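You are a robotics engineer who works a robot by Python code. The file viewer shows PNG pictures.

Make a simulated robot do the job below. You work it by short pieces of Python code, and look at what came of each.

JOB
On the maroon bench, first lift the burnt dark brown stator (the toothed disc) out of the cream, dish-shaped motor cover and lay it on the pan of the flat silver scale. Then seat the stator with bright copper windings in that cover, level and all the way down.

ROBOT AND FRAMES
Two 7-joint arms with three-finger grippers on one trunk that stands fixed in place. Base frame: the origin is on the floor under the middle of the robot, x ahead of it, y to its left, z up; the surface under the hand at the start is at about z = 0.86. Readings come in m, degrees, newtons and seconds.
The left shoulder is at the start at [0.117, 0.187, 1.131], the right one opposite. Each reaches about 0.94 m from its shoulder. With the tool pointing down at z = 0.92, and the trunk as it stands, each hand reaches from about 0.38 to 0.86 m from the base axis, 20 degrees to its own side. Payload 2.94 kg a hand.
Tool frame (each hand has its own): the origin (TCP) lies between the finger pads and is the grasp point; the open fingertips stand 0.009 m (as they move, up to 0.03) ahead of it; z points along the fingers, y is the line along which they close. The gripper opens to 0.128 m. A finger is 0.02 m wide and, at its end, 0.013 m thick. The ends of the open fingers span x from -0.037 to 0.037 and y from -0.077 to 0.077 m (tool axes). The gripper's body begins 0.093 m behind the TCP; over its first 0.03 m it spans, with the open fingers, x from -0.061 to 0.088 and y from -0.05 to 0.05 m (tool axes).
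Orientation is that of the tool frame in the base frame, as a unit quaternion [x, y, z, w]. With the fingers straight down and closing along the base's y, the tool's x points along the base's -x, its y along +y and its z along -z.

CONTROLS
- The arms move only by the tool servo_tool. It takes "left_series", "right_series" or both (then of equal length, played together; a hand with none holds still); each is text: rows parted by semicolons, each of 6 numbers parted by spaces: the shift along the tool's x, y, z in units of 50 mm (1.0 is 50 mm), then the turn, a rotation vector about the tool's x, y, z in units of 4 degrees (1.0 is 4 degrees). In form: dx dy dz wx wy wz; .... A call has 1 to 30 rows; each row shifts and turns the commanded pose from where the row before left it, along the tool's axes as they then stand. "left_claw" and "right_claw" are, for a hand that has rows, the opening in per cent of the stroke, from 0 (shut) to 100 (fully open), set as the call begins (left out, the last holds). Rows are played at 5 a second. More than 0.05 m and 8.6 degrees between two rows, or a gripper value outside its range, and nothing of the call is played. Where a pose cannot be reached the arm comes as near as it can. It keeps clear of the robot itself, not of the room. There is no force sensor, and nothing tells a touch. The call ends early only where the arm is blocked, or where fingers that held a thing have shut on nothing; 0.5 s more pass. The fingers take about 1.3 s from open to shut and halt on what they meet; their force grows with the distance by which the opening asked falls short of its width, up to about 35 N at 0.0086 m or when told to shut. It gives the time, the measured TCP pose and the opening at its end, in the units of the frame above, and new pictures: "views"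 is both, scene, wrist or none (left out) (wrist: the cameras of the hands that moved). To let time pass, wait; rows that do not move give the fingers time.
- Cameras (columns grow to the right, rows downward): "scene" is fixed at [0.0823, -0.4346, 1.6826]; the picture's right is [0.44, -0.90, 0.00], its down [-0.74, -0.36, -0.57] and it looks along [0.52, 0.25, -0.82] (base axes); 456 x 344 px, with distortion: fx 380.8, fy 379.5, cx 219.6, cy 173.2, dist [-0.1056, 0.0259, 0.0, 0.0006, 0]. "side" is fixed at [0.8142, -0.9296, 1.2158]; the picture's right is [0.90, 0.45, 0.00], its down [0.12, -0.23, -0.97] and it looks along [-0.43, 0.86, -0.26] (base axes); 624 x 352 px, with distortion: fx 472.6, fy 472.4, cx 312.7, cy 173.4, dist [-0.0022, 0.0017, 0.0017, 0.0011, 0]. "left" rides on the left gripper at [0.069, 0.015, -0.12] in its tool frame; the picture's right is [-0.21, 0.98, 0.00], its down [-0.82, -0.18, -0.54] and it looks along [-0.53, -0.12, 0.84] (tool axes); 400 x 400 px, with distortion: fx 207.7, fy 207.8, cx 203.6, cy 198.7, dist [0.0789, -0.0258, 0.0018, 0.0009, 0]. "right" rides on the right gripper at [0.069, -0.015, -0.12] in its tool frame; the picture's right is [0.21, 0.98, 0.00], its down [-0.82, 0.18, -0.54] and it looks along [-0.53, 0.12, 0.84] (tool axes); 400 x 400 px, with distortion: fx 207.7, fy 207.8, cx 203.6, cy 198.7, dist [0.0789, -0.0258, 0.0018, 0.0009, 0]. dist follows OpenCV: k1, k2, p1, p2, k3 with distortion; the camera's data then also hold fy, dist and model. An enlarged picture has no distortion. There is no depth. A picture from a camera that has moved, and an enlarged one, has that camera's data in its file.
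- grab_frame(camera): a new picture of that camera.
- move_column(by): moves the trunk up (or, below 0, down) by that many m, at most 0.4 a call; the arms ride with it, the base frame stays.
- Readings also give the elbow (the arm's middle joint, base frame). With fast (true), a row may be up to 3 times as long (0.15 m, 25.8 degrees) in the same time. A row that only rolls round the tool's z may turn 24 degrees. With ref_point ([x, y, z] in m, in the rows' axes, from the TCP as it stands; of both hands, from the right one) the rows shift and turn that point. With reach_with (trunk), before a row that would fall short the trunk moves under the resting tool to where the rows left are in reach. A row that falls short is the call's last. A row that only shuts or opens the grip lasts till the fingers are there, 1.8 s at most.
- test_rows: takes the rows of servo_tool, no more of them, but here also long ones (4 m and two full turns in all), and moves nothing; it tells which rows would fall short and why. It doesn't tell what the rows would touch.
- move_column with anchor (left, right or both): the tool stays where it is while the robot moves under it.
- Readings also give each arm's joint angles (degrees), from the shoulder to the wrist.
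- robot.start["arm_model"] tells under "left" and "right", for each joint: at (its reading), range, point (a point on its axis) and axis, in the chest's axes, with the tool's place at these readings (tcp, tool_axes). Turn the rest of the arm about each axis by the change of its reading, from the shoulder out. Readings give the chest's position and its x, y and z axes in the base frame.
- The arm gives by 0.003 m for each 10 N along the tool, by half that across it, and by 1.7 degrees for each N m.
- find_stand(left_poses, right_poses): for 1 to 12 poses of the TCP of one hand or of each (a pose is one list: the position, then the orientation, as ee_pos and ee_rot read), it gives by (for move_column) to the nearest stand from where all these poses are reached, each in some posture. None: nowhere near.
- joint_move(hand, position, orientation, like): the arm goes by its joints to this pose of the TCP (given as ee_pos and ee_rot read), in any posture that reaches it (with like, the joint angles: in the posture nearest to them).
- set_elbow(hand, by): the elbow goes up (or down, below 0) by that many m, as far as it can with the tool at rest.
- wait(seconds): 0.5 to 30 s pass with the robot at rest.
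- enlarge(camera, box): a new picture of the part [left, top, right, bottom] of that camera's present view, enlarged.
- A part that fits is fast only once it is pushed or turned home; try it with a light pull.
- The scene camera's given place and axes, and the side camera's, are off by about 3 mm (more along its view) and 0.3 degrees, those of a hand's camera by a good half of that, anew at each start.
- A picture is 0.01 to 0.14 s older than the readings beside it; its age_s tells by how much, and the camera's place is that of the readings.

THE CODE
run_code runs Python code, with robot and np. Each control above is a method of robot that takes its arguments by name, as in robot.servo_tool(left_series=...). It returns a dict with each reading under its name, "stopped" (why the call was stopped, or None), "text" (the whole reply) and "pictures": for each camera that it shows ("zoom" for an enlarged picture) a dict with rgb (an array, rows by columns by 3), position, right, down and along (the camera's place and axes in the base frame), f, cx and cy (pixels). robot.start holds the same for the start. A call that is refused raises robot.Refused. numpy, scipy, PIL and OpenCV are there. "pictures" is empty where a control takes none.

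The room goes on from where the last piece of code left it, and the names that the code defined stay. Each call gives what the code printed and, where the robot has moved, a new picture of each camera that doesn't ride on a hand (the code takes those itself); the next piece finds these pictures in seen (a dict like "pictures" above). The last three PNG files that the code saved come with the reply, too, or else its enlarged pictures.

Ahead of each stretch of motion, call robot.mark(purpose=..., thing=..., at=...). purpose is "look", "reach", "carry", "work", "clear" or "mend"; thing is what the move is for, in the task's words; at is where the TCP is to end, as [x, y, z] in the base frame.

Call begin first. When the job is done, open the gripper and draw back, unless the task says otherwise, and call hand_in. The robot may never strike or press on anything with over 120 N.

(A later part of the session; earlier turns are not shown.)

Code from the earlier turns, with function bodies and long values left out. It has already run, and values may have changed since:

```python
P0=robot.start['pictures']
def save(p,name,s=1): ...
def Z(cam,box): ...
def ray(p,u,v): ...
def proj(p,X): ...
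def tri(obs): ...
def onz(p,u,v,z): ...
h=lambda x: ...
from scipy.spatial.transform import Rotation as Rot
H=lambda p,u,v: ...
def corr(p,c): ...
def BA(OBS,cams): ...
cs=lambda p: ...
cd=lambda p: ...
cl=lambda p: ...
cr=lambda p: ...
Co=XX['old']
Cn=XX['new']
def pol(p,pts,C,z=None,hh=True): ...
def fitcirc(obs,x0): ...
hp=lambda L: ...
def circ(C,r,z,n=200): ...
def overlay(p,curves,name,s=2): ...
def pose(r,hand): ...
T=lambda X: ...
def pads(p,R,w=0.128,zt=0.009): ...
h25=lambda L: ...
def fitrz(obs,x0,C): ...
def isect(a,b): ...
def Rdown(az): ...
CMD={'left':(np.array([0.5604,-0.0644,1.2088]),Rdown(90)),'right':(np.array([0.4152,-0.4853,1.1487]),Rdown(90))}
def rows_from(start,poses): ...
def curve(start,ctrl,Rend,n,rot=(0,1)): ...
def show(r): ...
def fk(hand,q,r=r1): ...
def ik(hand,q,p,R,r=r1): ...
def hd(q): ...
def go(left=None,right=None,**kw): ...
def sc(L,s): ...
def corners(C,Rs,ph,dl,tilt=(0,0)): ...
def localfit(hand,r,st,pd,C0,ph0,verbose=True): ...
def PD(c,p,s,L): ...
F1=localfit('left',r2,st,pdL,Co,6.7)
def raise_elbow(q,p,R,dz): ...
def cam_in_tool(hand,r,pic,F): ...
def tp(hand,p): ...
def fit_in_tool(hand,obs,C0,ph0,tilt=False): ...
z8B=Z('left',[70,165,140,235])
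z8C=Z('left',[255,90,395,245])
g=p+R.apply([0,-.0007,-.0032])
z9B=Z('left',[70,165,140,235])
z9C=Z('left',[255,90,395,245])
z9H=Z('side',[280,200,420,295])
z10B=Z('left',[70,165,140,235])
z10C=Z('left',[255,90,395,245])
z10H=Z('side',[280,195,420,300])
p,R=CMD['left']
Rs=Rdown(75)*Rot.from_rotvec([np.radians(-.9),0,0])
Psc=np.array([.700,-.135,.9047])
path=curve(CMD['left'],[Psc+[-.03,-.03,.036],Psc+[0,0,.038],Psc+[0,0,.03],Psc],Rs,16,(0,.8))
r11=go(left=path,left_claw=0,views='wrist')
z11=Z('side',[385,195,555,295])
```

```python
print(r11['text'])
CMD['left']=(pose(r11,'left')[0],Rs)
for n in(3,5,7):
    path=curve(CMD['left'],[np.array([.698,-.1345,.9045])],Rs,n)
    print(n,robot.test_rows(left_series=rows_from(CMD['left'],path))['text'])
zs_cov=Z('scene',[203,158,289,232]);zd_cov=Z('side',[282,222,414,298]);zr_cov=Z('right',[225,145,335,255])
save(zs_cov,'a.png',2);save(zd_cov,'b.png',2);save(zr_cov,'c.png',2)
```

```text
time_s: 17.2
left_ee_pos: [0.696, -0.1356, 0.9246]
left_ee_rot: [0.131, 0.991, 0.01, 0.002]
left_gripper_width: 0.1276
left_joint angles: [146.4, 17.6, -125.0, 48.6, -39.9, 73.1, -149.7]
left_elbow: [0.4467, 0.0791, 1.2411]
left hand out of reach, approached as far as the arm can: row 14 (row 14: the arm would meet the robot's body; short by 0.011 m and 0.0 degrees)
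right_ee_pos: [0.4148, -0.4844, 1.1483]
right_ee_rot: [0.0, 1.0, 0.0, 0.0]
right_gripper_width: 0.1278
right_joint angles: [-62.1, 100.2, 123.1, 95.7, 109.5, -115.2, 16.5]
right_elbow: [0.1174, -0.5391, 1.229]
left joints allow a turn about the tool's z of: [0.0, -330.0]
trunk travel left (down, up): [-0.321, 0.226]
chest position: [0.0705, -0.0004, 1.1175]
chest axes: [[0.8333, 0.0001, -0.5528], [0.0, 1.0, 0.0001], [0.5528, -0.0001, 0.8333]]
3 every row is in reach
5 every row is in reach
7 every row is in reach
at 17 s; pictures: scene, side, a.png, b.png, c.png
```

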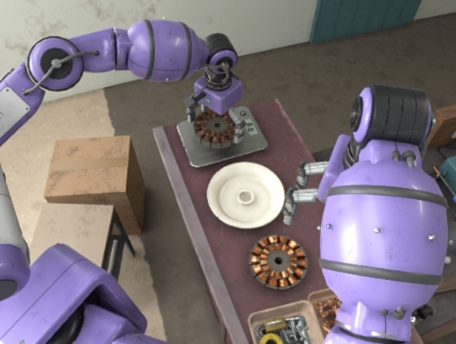

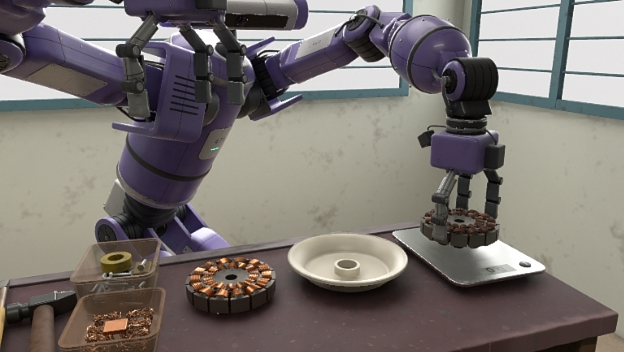

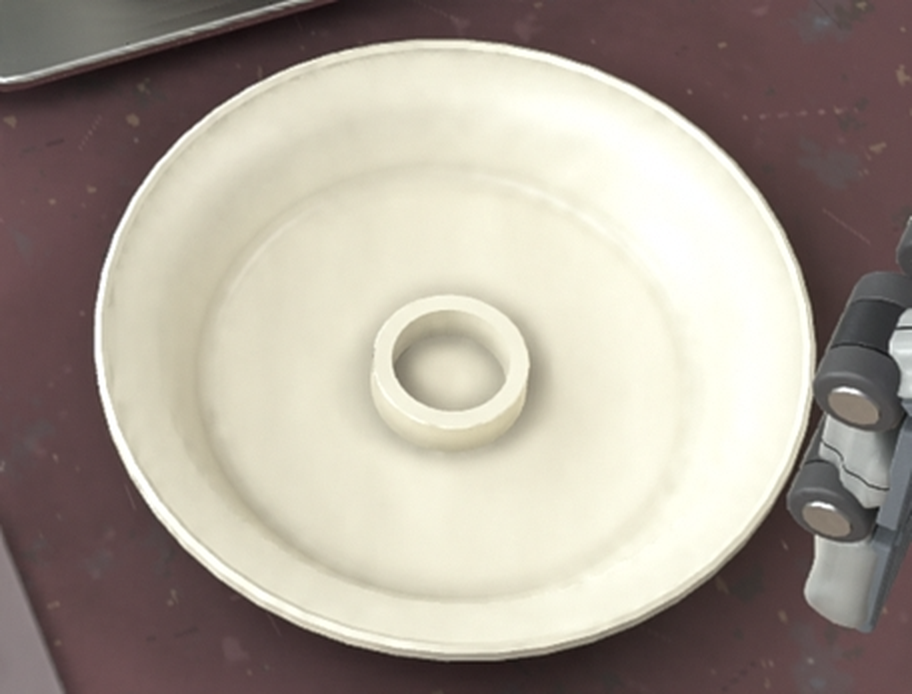

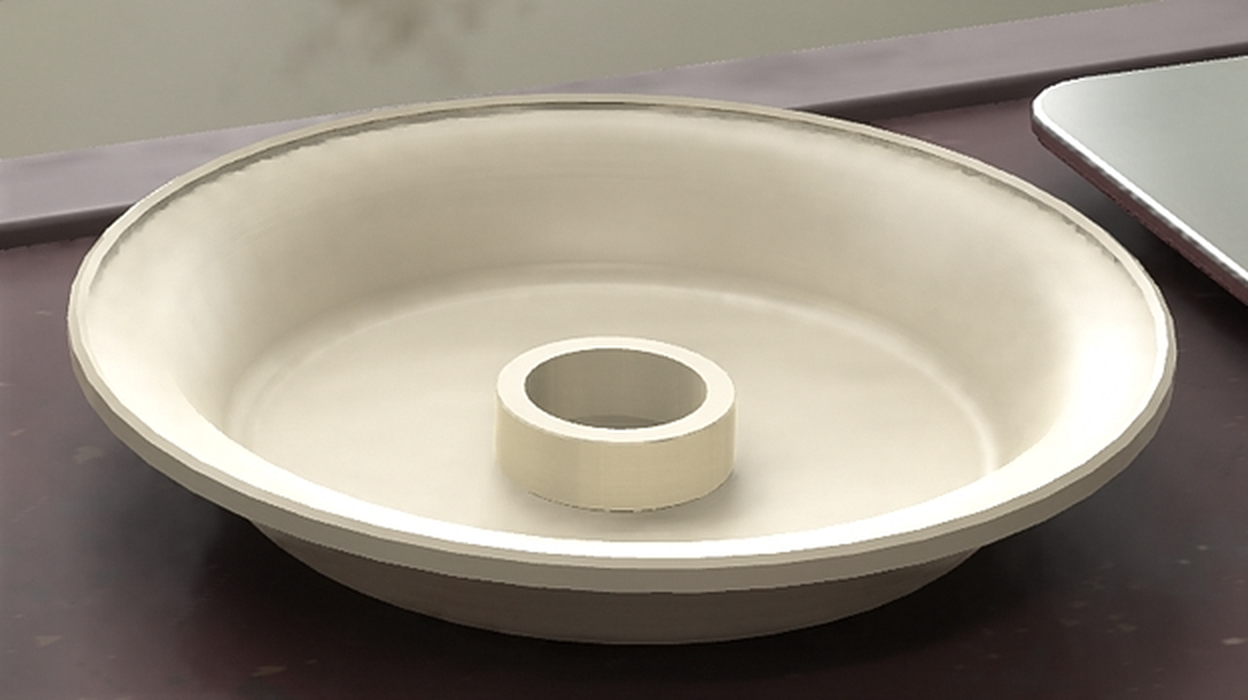

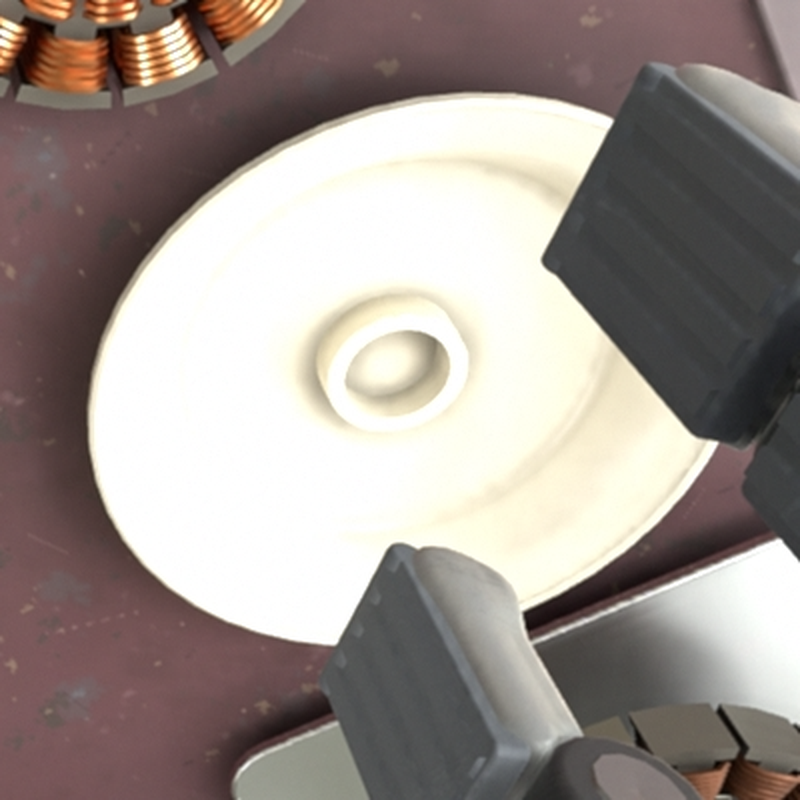

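```python
Psc=np.array([.698,-.1345,.9048])
robot.mark(purpose='carry',thing='burnt dark brown stator',at=[float(x) for x in Psc])
r12=robot.set_elbow(hand='left',by=0.018);show(r12)
CMD['left']=(pose(r12,'left')[0],Rs)
path=curve(CMD['left'],[Psc+[0,0,.012],Psc],Rs,6)
t=robot.test_rows(left_series=rows_from(CMD['left'],path))['text'];print(t)
if 'every row' in t:
    r13=go(left=path,left_claw=0)
    z13=Z('side',[385,195,555,295]);save(z13,'b.png',2);save(Z('scene',[168,85,280,175]),'a.png',2)
```

```text
t 18.1 stopped None
left [ 0.6975 -0.1367  0.9249] err mm [ 1.5 -1.1  0.3] rot err [ 0.1537  0.0996 -0.1731] w 0.1276 [150.0, 14.0, -137.3, 47.8, -25.8, 70.4, -155.2] [0.4385, 0.0588, 1.2517]
right [ 0.4151 -0.4846  1.148 ] err mm [-0.1  0.7 -0.7] rot err [0.     0.1146 0.    ] w 0.1278 [-62.1, 100.2, 123.2, 95.7, 109.5, -115.3, 16.5] [0.1186, -0.5387, 1.2358]
[0.0713, -0.001, 1.1171]
every row is in reach
t 19.6 stopped None
left [ 0.6972 -0.1322  0.9046] err mm [-0.8  2.3 -0.2] rot err [ 0.2674  0.0846 -0.1729] w 0.1276 [147.4, 15.5, -132.6, 48.9, -32.2, 69.6, -152.6] [0.4424, 0.0669, 1.2402]
right [ 0.415  -0.4844  1.1483] err mm [-0.2  0.9 -0.4] rot err [0. 0. 0.] w 0.1278 [-62.1, 100.2, 123.2, 95.7, 109.5, -115.4, 16.5] [0.1186, -0.5387, 1.2358]
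[0.0712, -0.0008, 1.1169]
at 20 s; pictures: scene, side, b.png, a.png
```

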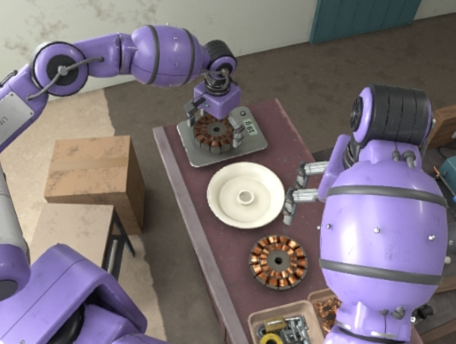

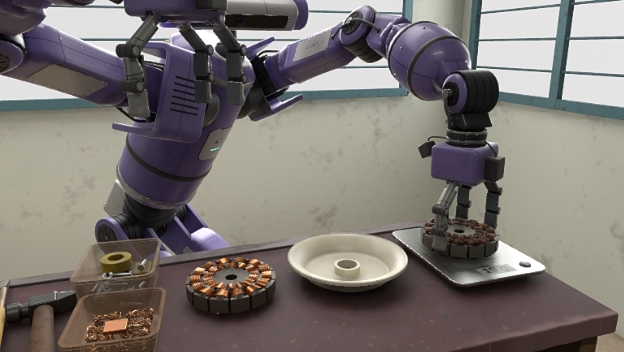

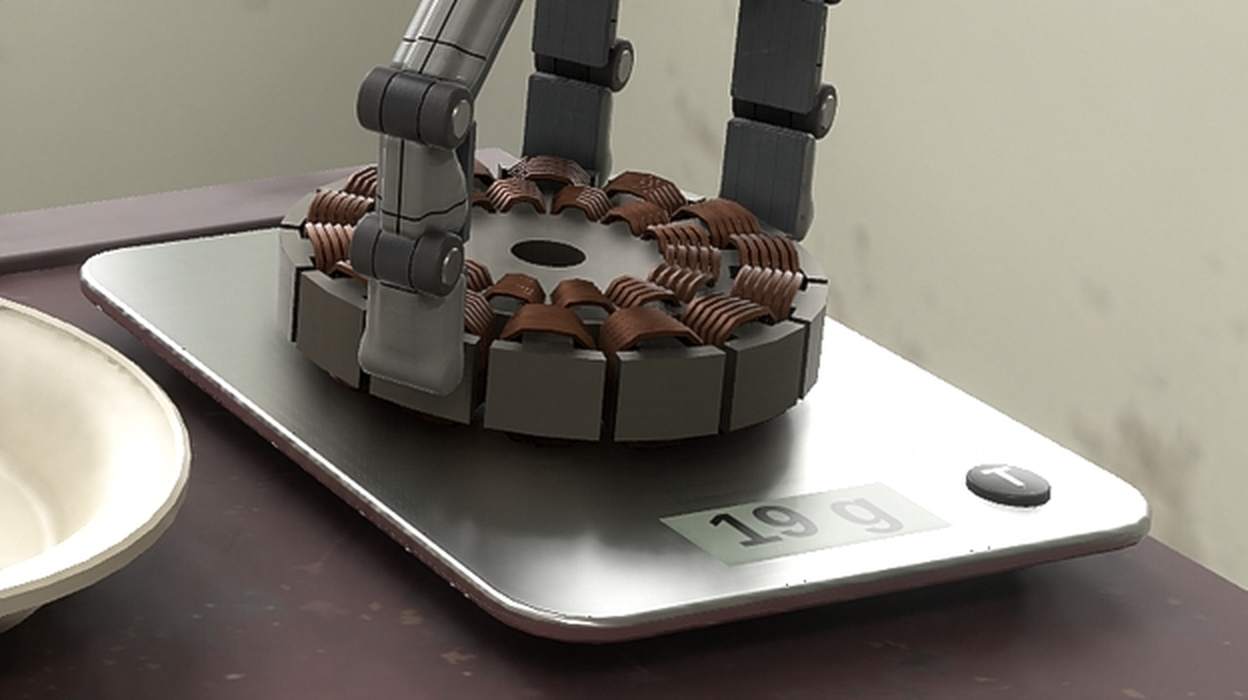

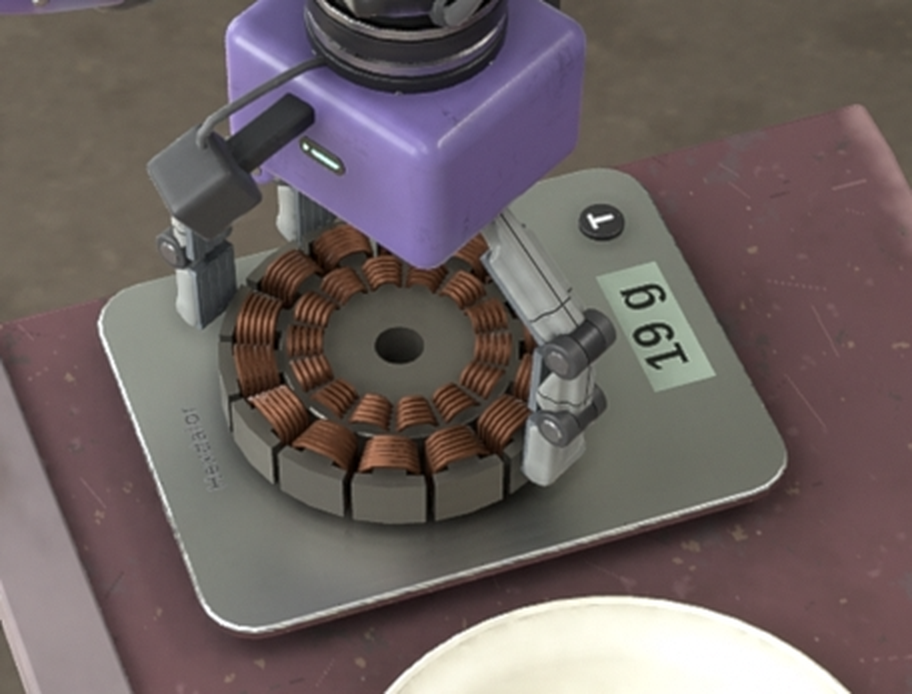

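```python
p,R=CMD['left'];g=p-[0,0,.0008]
robot.mark(purpose='clear',thing='burnt dark brown stator',at=[float(x) for x in g])
r14=go(left=[(g,R)]*3,left_claw=100)
z14=Z('side',[385,195,555,295]);save(z14,'a.png',2)
z14B=Z('left',[70,165,140,235]);z14C=Z('left',[255,90,395,245]);save(z14B,'b.png',2);save(z14C,'c.png',3)
```

```text
t 21.2 stopped stopped in row 3 (left hand): the arm was blocked; the commanded pose is now the measured one
left [ 0.6969 -0.1319  0.9055] err mm [0. 0. 0.] rot err [0. 0. 0.] w 0.1278 [147.4, 15.7, -132.6, 49.0, -32.3, 69.4, -152.6] [0.4447, 0.0692, 1.2384]
right [ 0.4141 -0.4847  1.1484] err mm [-1.1  0.6 -0.3] rot err [0. 0. 0.] w 0.1278 [-62.1, 100.2, 123.2, 95.7, 109.5, -115.3, 16.5] [0.1186, -0.5387, 1.2358]
[0.0694, -0.0005, 1.1157]
at 21 s; pictures: scene, side, a.png, b.png, c.png
```

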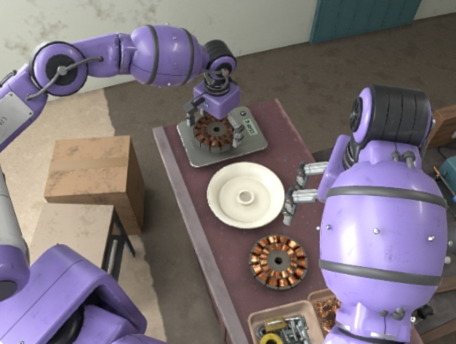

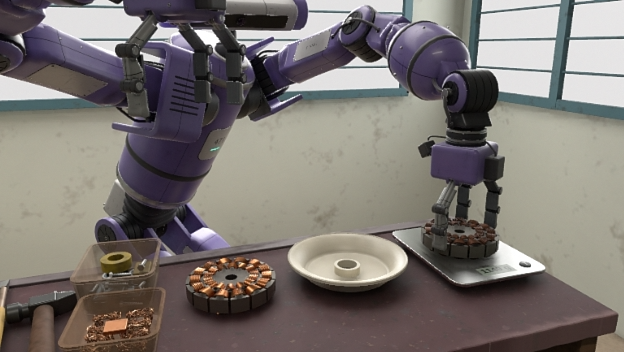

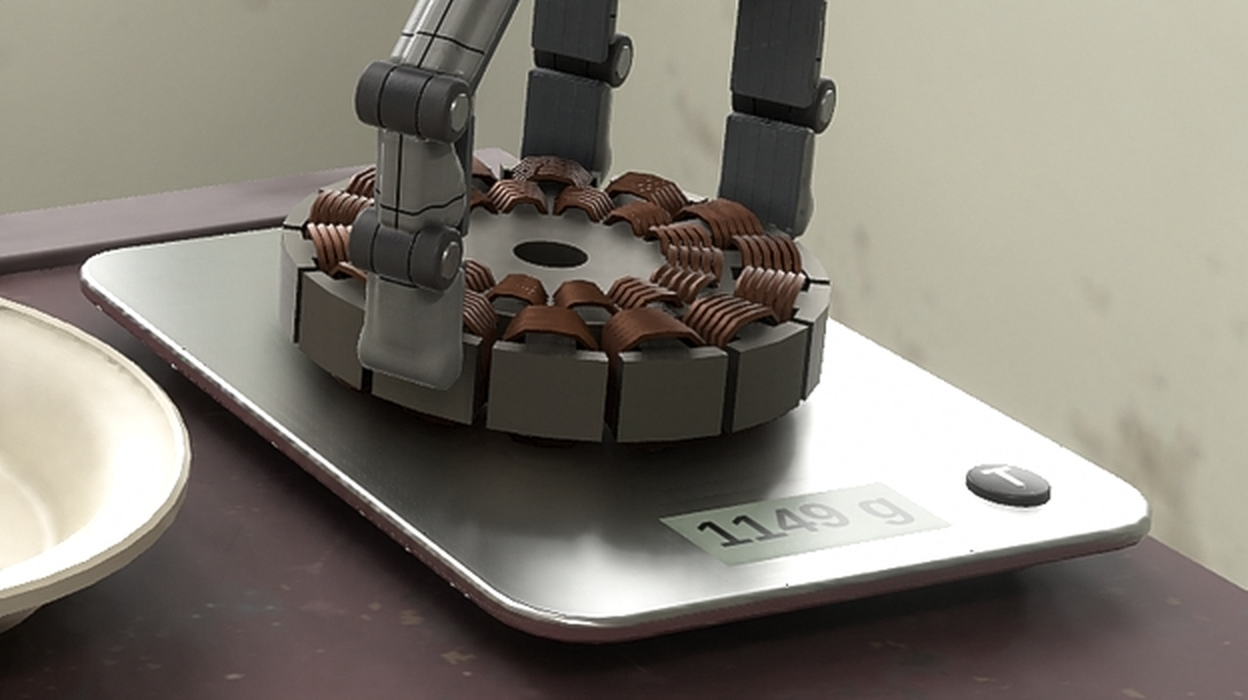

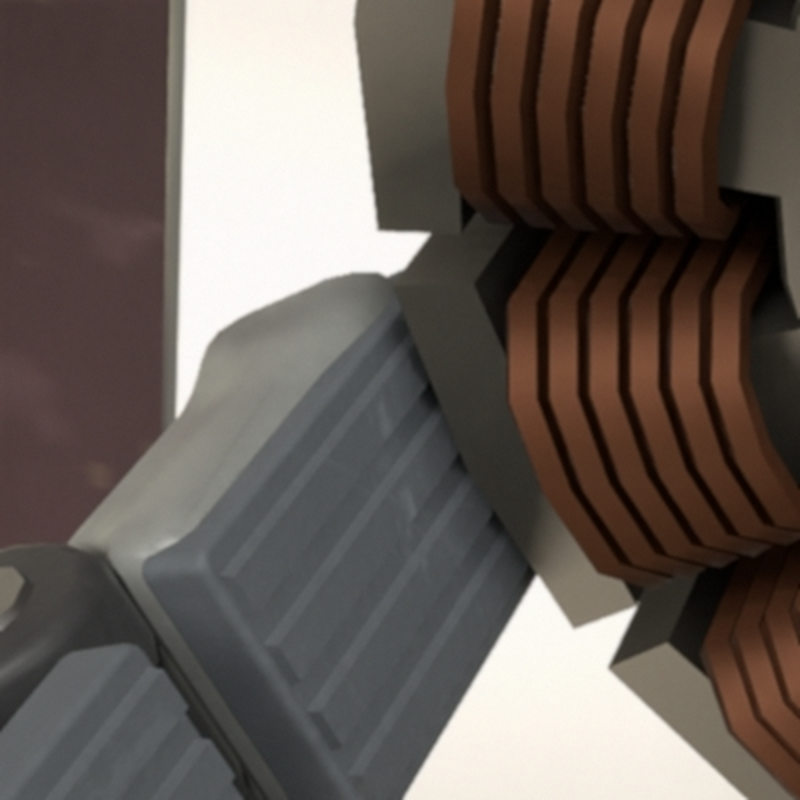

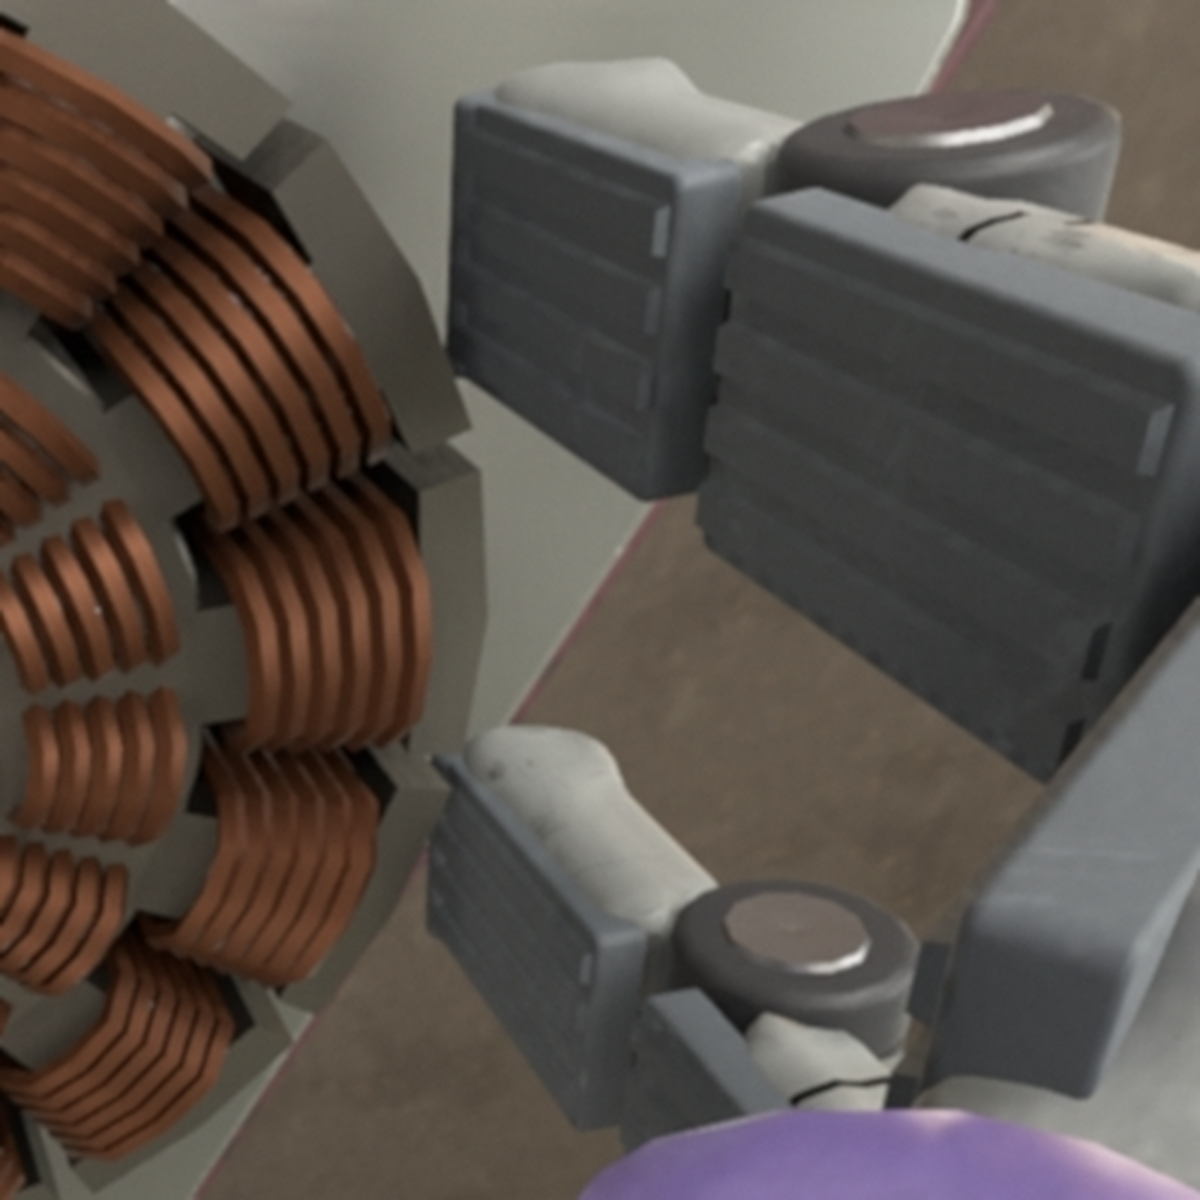

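```python
print(r14['text'])
x14=fit_in_tool('left',[(z14B,sc([(378,229),(394,282),(576,628),(609,665)],2)),(z14C,sc([(293,103),(329,138),(471,428),(479,471),(460,753),(446,791),(314,1017),(287,1042)],3))],[0,0.001,.001],0,True)
p,R=CMD['left']
path=[(p+R.apply([0,0,-z]),R) for z in(.0015,.004,.007,.011,.015,.018)]
robot.mark(purpose='clear',thing='burnt dark brown stator',at=[float(x) for x in path[-1][0]])
r15=go(left=path,left_claw=100)
z15=Z('side',[385,195,555,295]);save(z15,'a.png',2)
```

```text
time_s: 21.2
left_ee_pos: [0.6969, -0.1319, 0.9055]
left_ee_rot: [0.131, 0.991, 0.008, 0.001]
left_gripper_width: 0.1278
left_joint angles: [147.4, 15.7, -132.6, 49.0, -32.3, 69.4, -152.6]
left_elbow: [0.4447, 0.0692, 1.2384]
right_ee_pos: [0.4141, -0.4847, 1.1484]
right_ee_rot: [0.0, 1.0, 0.0, 0.0]
right_gripper_width: 0.1278
right_joint angles: [-62.1, 100.2, 123.2, 95.7, 109.5, -115.3, 16.5]
right_elbow: [0.1186, -0.5387, 1.2358]
left joints allow a turn about the tool's z of: [0.0, -330.0]
trunk travel left (down, up): [-0.32, 0.227]
chest position: [0.0694, -0.0005, 1.1157]
chest axes: [[0.8333, 0.0, -0.5528], [0.0, 1.0, 0.0], [0.5528, 0.0, 0.8333]]
stopped in row 3 (left hand): the arm was blocked; the commanded pose is now the measured one
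stator in tool mm [-0.8189  1.0809  1.721 ] ph 0.9656699357132337 tilt [1.0316 0.2762] rms 0.6116842874153048
t 22.9 stopped None
left [ 0.6973 -0.1326  0.9234] err mm [ 0.4735 -0.4191 -0.0977] rot err [0. 0. 0.] w 0.1278 [147.8, 17.1, -128.9, 48.9, -35.7, 71.9, -151.4] [0.445, 0.0761, 1.2443]
right [ 0.4141 -0.4848  1.1485] err mm [-1.1  0.5 -0.2] rot err [0. 0. 0.] w 0.1278 [-62.0, 100.3, 123.2, 95.7, 109.5, -115.4, 16.5] [0.1186, -0.5387, 1.2358]
[0.0695, -0.0005, 1.1155]
at 23 s; pictures: scene, side, a.png
```

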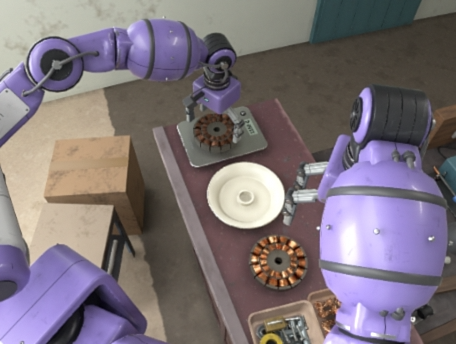

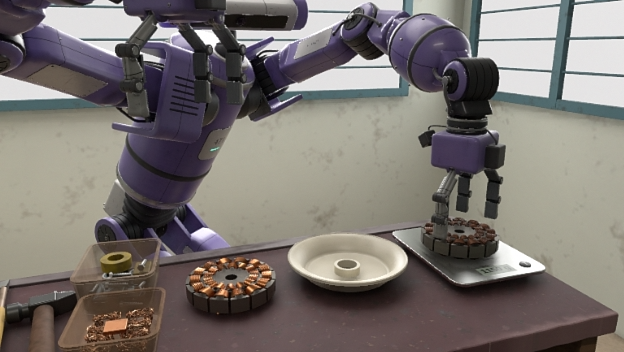

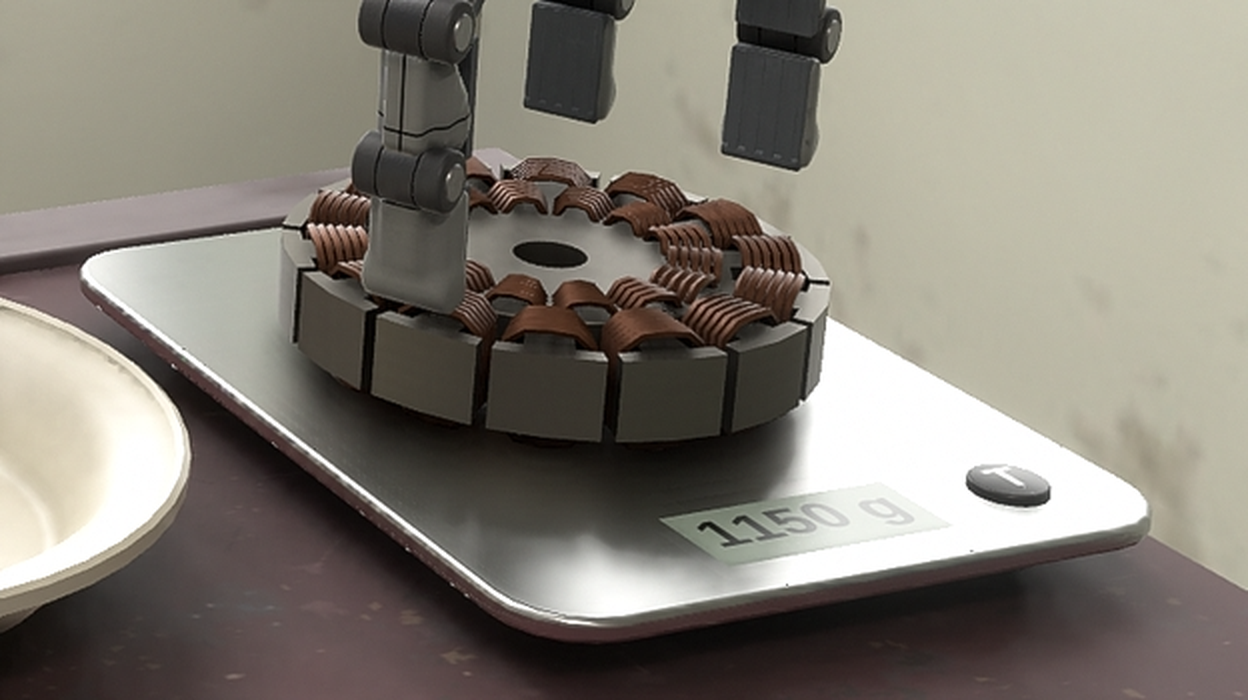

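```python
for uv in[(392,160),(340,196),(285,228),(405,132),(480,92)]:
    X=onz(cr(P0['right']),h(uv[0]),h(uv[1]),.905);d=X-Cn;print(uv,X,np.hypot(*d[:2]),np.degrees(np.arctan2(d[1],d[0])))
Cb,e=tri([H(cs(zs_cov),451,360),H(cd(zd_cov),616,389),H(cr(zr_cov),397,373)]);print('boss',Cb,e,'old stator was',Co)
Cn2=Cn+(F1['C']-Co)
for az,az2 in((84.9,84.9),(84.9,105),(110.6,110.6),(59.2,59.2),(33.5,45)):
    R=Rdown(az);tg=np.array([Cn2[0],Cn2[1],.902])-R.apply([0,.0008,0])
    path=curve(CMD['right'],[[tg[0],tg[1],1.03],[tg[0],tg[1],.98],tg],R,14,(0,.8))
    g=tg-[0,0,.013];c=np.array([.551,-.283,.898])
    more=[(g,R)]+curve((g,R),[g+[0,0,.06],g+[0,0,.06],c+[0,0,.05],c+[0,0,.05],c],Rdown(az2),14)
    q=r15['right_joint angles'];out=[]
    for i,(P,Q) in enumerate(path+more):
        q=ik('right',q,P,Q,r15)
        if i in(6,14,22,28): out.append(np.round(q))
    print(az,az2,robot.test_rows(right_series=rows_from(CMD['right'],path+more))['text']);print(np.array(out))
```

```text
(392, 160) [ 0.3704 -0.5054  0.905 ] 0.10025150398001718 -121.29235256851054
(340, 196) [ 0.4028 -0.5404  0.905 ] 0.12224983067874706 -99.26756026279882
(285, 228) [ 0.436  -0.5809  0.905 ] 0.16175619598979055 -85.21110182452715
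(405, 132) [ 0.3516 -0.4996  0.905 ] 0.10676247961960929 -131.59835613576973
(480, 92) [ 0.3186 -0.4539  0.905 ] 0.109307190655878 -161.8163536561185
boss [ 0.5511 -0.2843  0.8767] [0.0002, 0.0002, 0.0004] old stator was [ 0.5509 -0.2845  0.8966]
84.9 84.9 every row is in reach
[[-67.  97. 111. 112. 109. -94.  28.]
 [-75. 100.  96. 119.  99. -72.  33.]
 [-69. 117. 105. 110. 101. -86.  44.]
 [-70. 129. 104. 104.  96. -83.  49.]]
84.9 105 every row is in reach
[[-67.  97. 111. 112. 109. -94.  28.]
 [-75. 100.  96. 119.  99. -72.  33.]
 [-69. 117. 105. 110. 101. -86.  32.]
 [-70. 129. 104. 104.  96. -83.  28.]]
110.6 110.6 every row is in reach
[[-66.  97. 110. 112. 109. -95.  10.]
 [-74. 100.  95. 119.  99. -72.   8.]
 [-68. 117. 104. 110. 101. -86.  18.]
 [-69. 129. 102. 104.  97. -83.  23.]]
59.2 59.2 every row is in reach
[[-68.  97. 111. 112. 109. -94.  45.]
 [-76. 100.  97. 119.  99. -72.  59.]
 [-70. 117. 107. 110. 101. -86.  70.]
 [-71. 129. 105. 104.  96. -83.  74.]]
33.5 45 every row is in reach
[[-69.  97. 112. 113. 110. -94.  63.]
 [-77. 100.  98. 119. 100. -72.  85.]
 [-71. 117. 108. 110. 101. -86.  89.]
 [-72. 129. 106. 104.  96. -84.  88.]]
at 23 s; pictures: scene, side
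```

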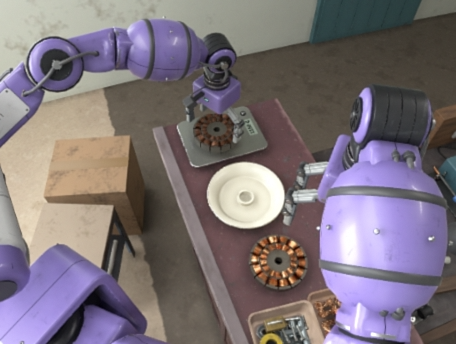

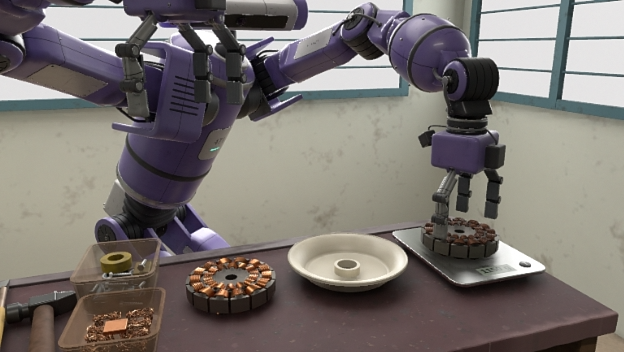

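```python
Rl=Rdown(84.9);Rt=Rl*Rot.from_rotvec([np.radians(3.1),0,0])
FT=np.array([0,.064,.00875])   # line of the two fingertips in the tool frame
# final level grasp: stator centre at (0,1.0,2.9) mm in the tool
gl=Cn2-Rl.apply([0,.001,.0029]);ft=gl+Rl.apply(FT)
tg=ft+Rl.apply([0,.0012,-.011])-Rt.apply(FT)
pathR=curve(CMD['right'],[[tg[0],tg[1],1.03],[tg[0],tg[1],.98],tg],Rt,14,(0,.8))
p,R=CMD['left'];pl=np.array([.655,-.01,1.05])
pathL=curve(CMD['left'],[p+[0,0,.06],pl],Rdown(85),14,(.2,1))
t=robot.test_rows(left_series=rows_from(CMD['left'],pathL),right_series=rows_from(CMD['right'],pathR))['text'];print(t,tg)
if 'every row' in t and 'short' not in t:
    robot.mark(purpose='reach',thing='stator with bright copper windings',at=[float(x) for x in tg])
    r16=go(left=pathL,right=pathR,left_claw=100,right_claw=100,views='wrist')
    save(r16['pictures']['right'],'a.png',2)
    zRB=Z('right',[50,115,135,200]);zRC=Z('right',[235,135,385,285]);save(zRB,'b.png',2);save(zRC,'c.png',3)
```

```text
every row is in reach [ 0.4225 -0.4177  0.9043]
t 26.8 stopped None
left [ 0.6553 -0.0094  1.0521] err mm [0.3 0.6 2.1] rot err [-0.1095  0.1195  0.0707] w 0.1278 [154.9, 44.6, -112.3, 74.2, -51.7, 81.2, -134.4] [0.4247, 0.2354, 1.3213]
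right [ 0.4209 -0.4188  0.9041] err mm [-1.6464 -1.0948 -0.2362] rot err [ 0.117  -0.0302 -0.0578] w 0.1278 [-44.2, 99.9, 72.8, 120.0, 96.6, -81.7, 36.6] [0.1236, -0.5494, 1.1964]
[0.0694, -0.0005, 1.1159]
at 27 s; pictures: scene, side, a.png, b.png, c.png
```

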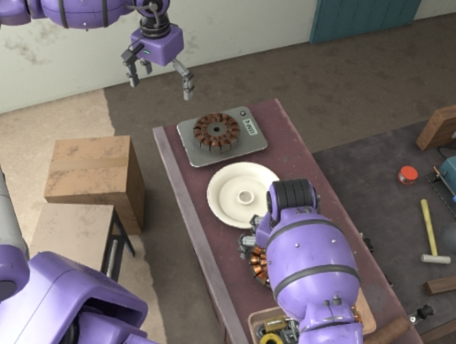

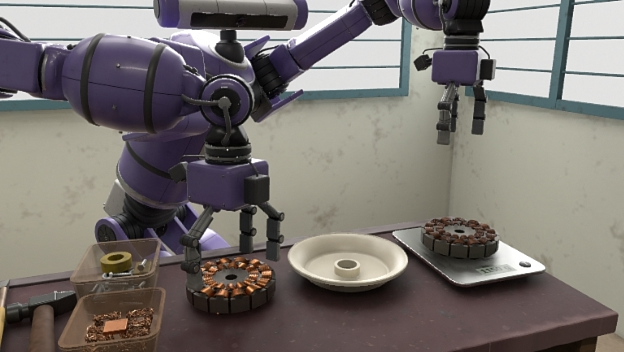

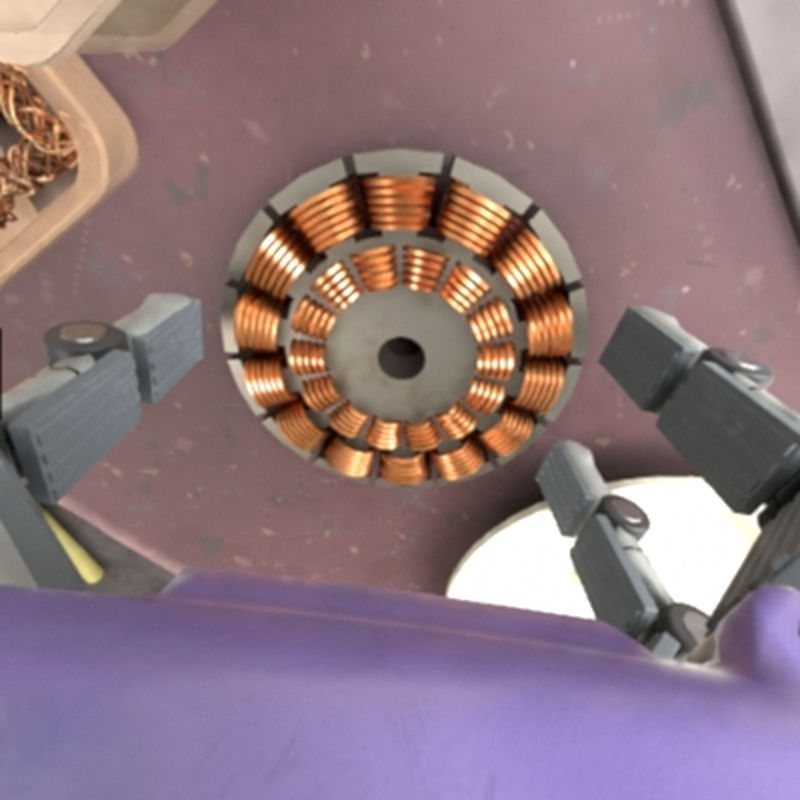

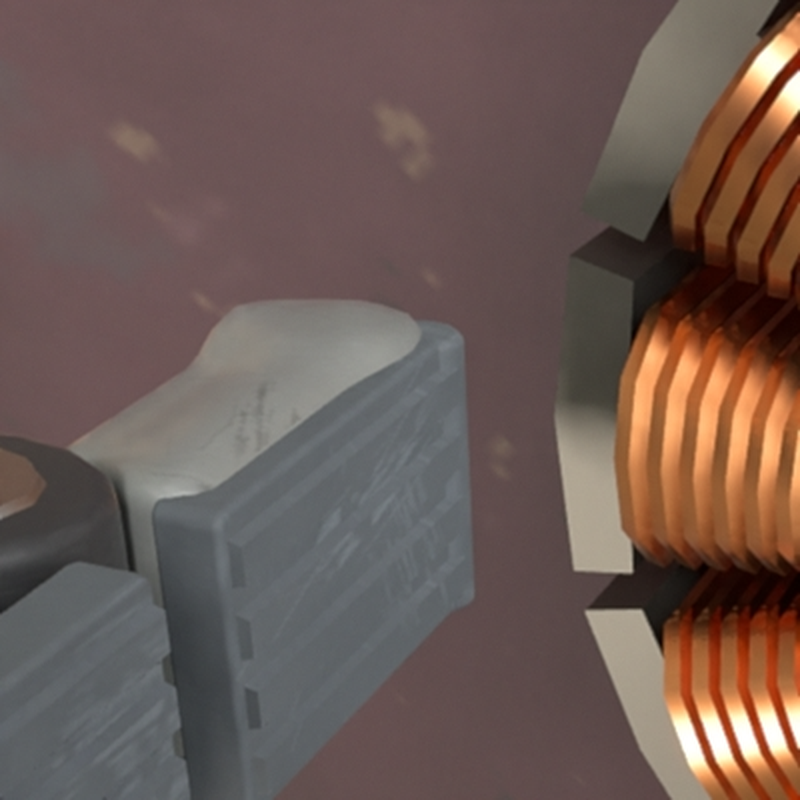

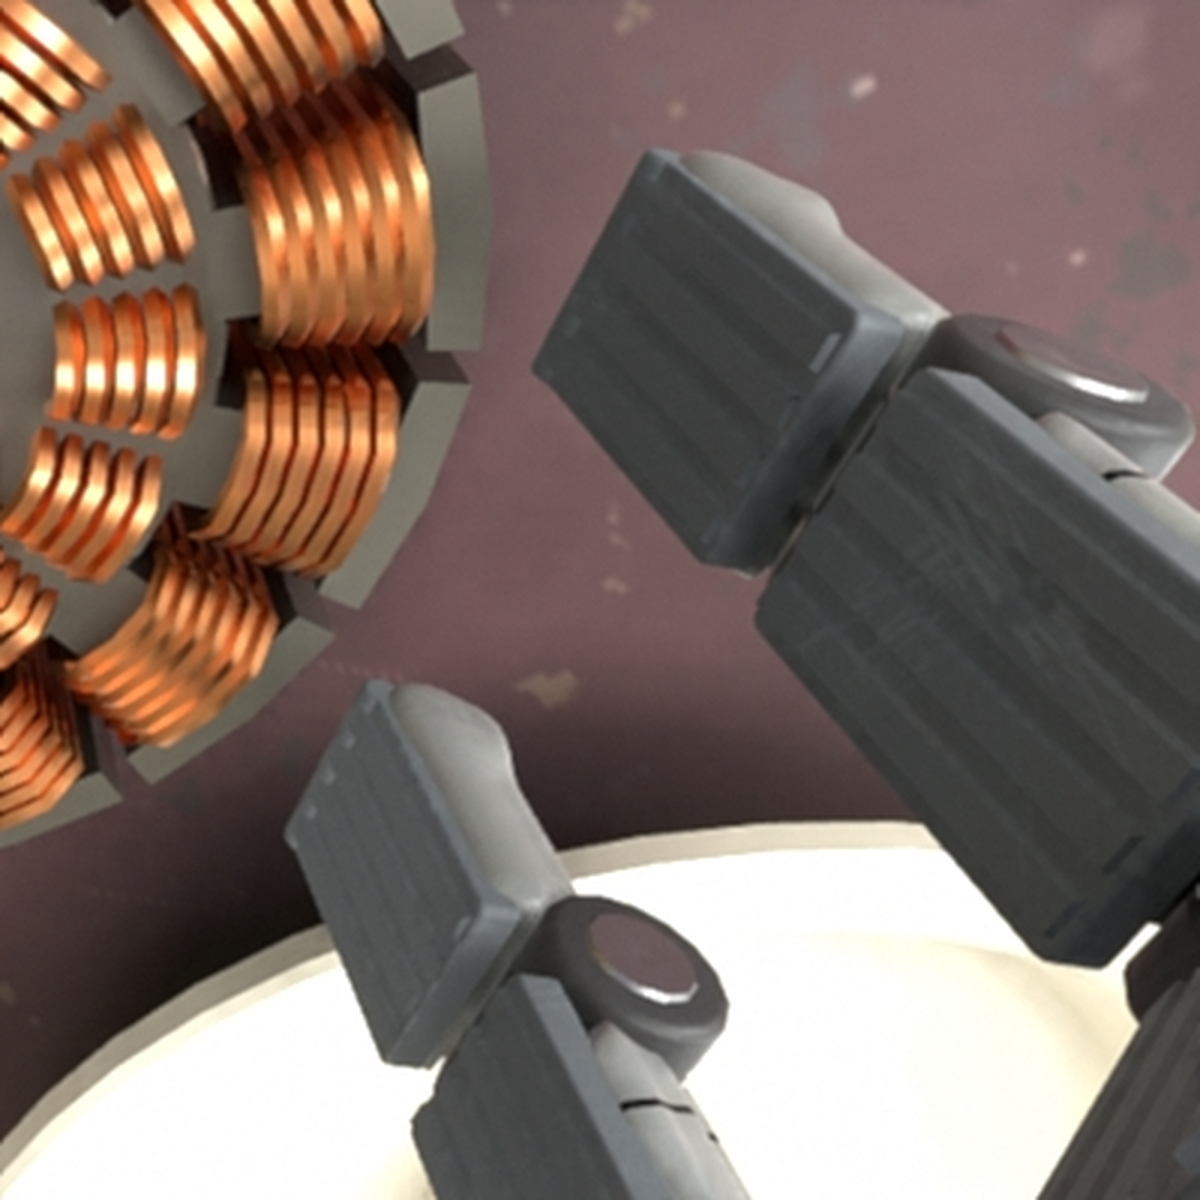

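```python
zRA=Z('right',[102,65,302,255]);zRD=Z('side',[178,250,268,310]);zRE=Z('side',[205,228,295,288])
save(zRA,'a.png',3);save(zRD,'b.png',2);save(zRE,'c.png',2)
```

```text
at 27 s; pictures: a.png, b.png, c.png
```

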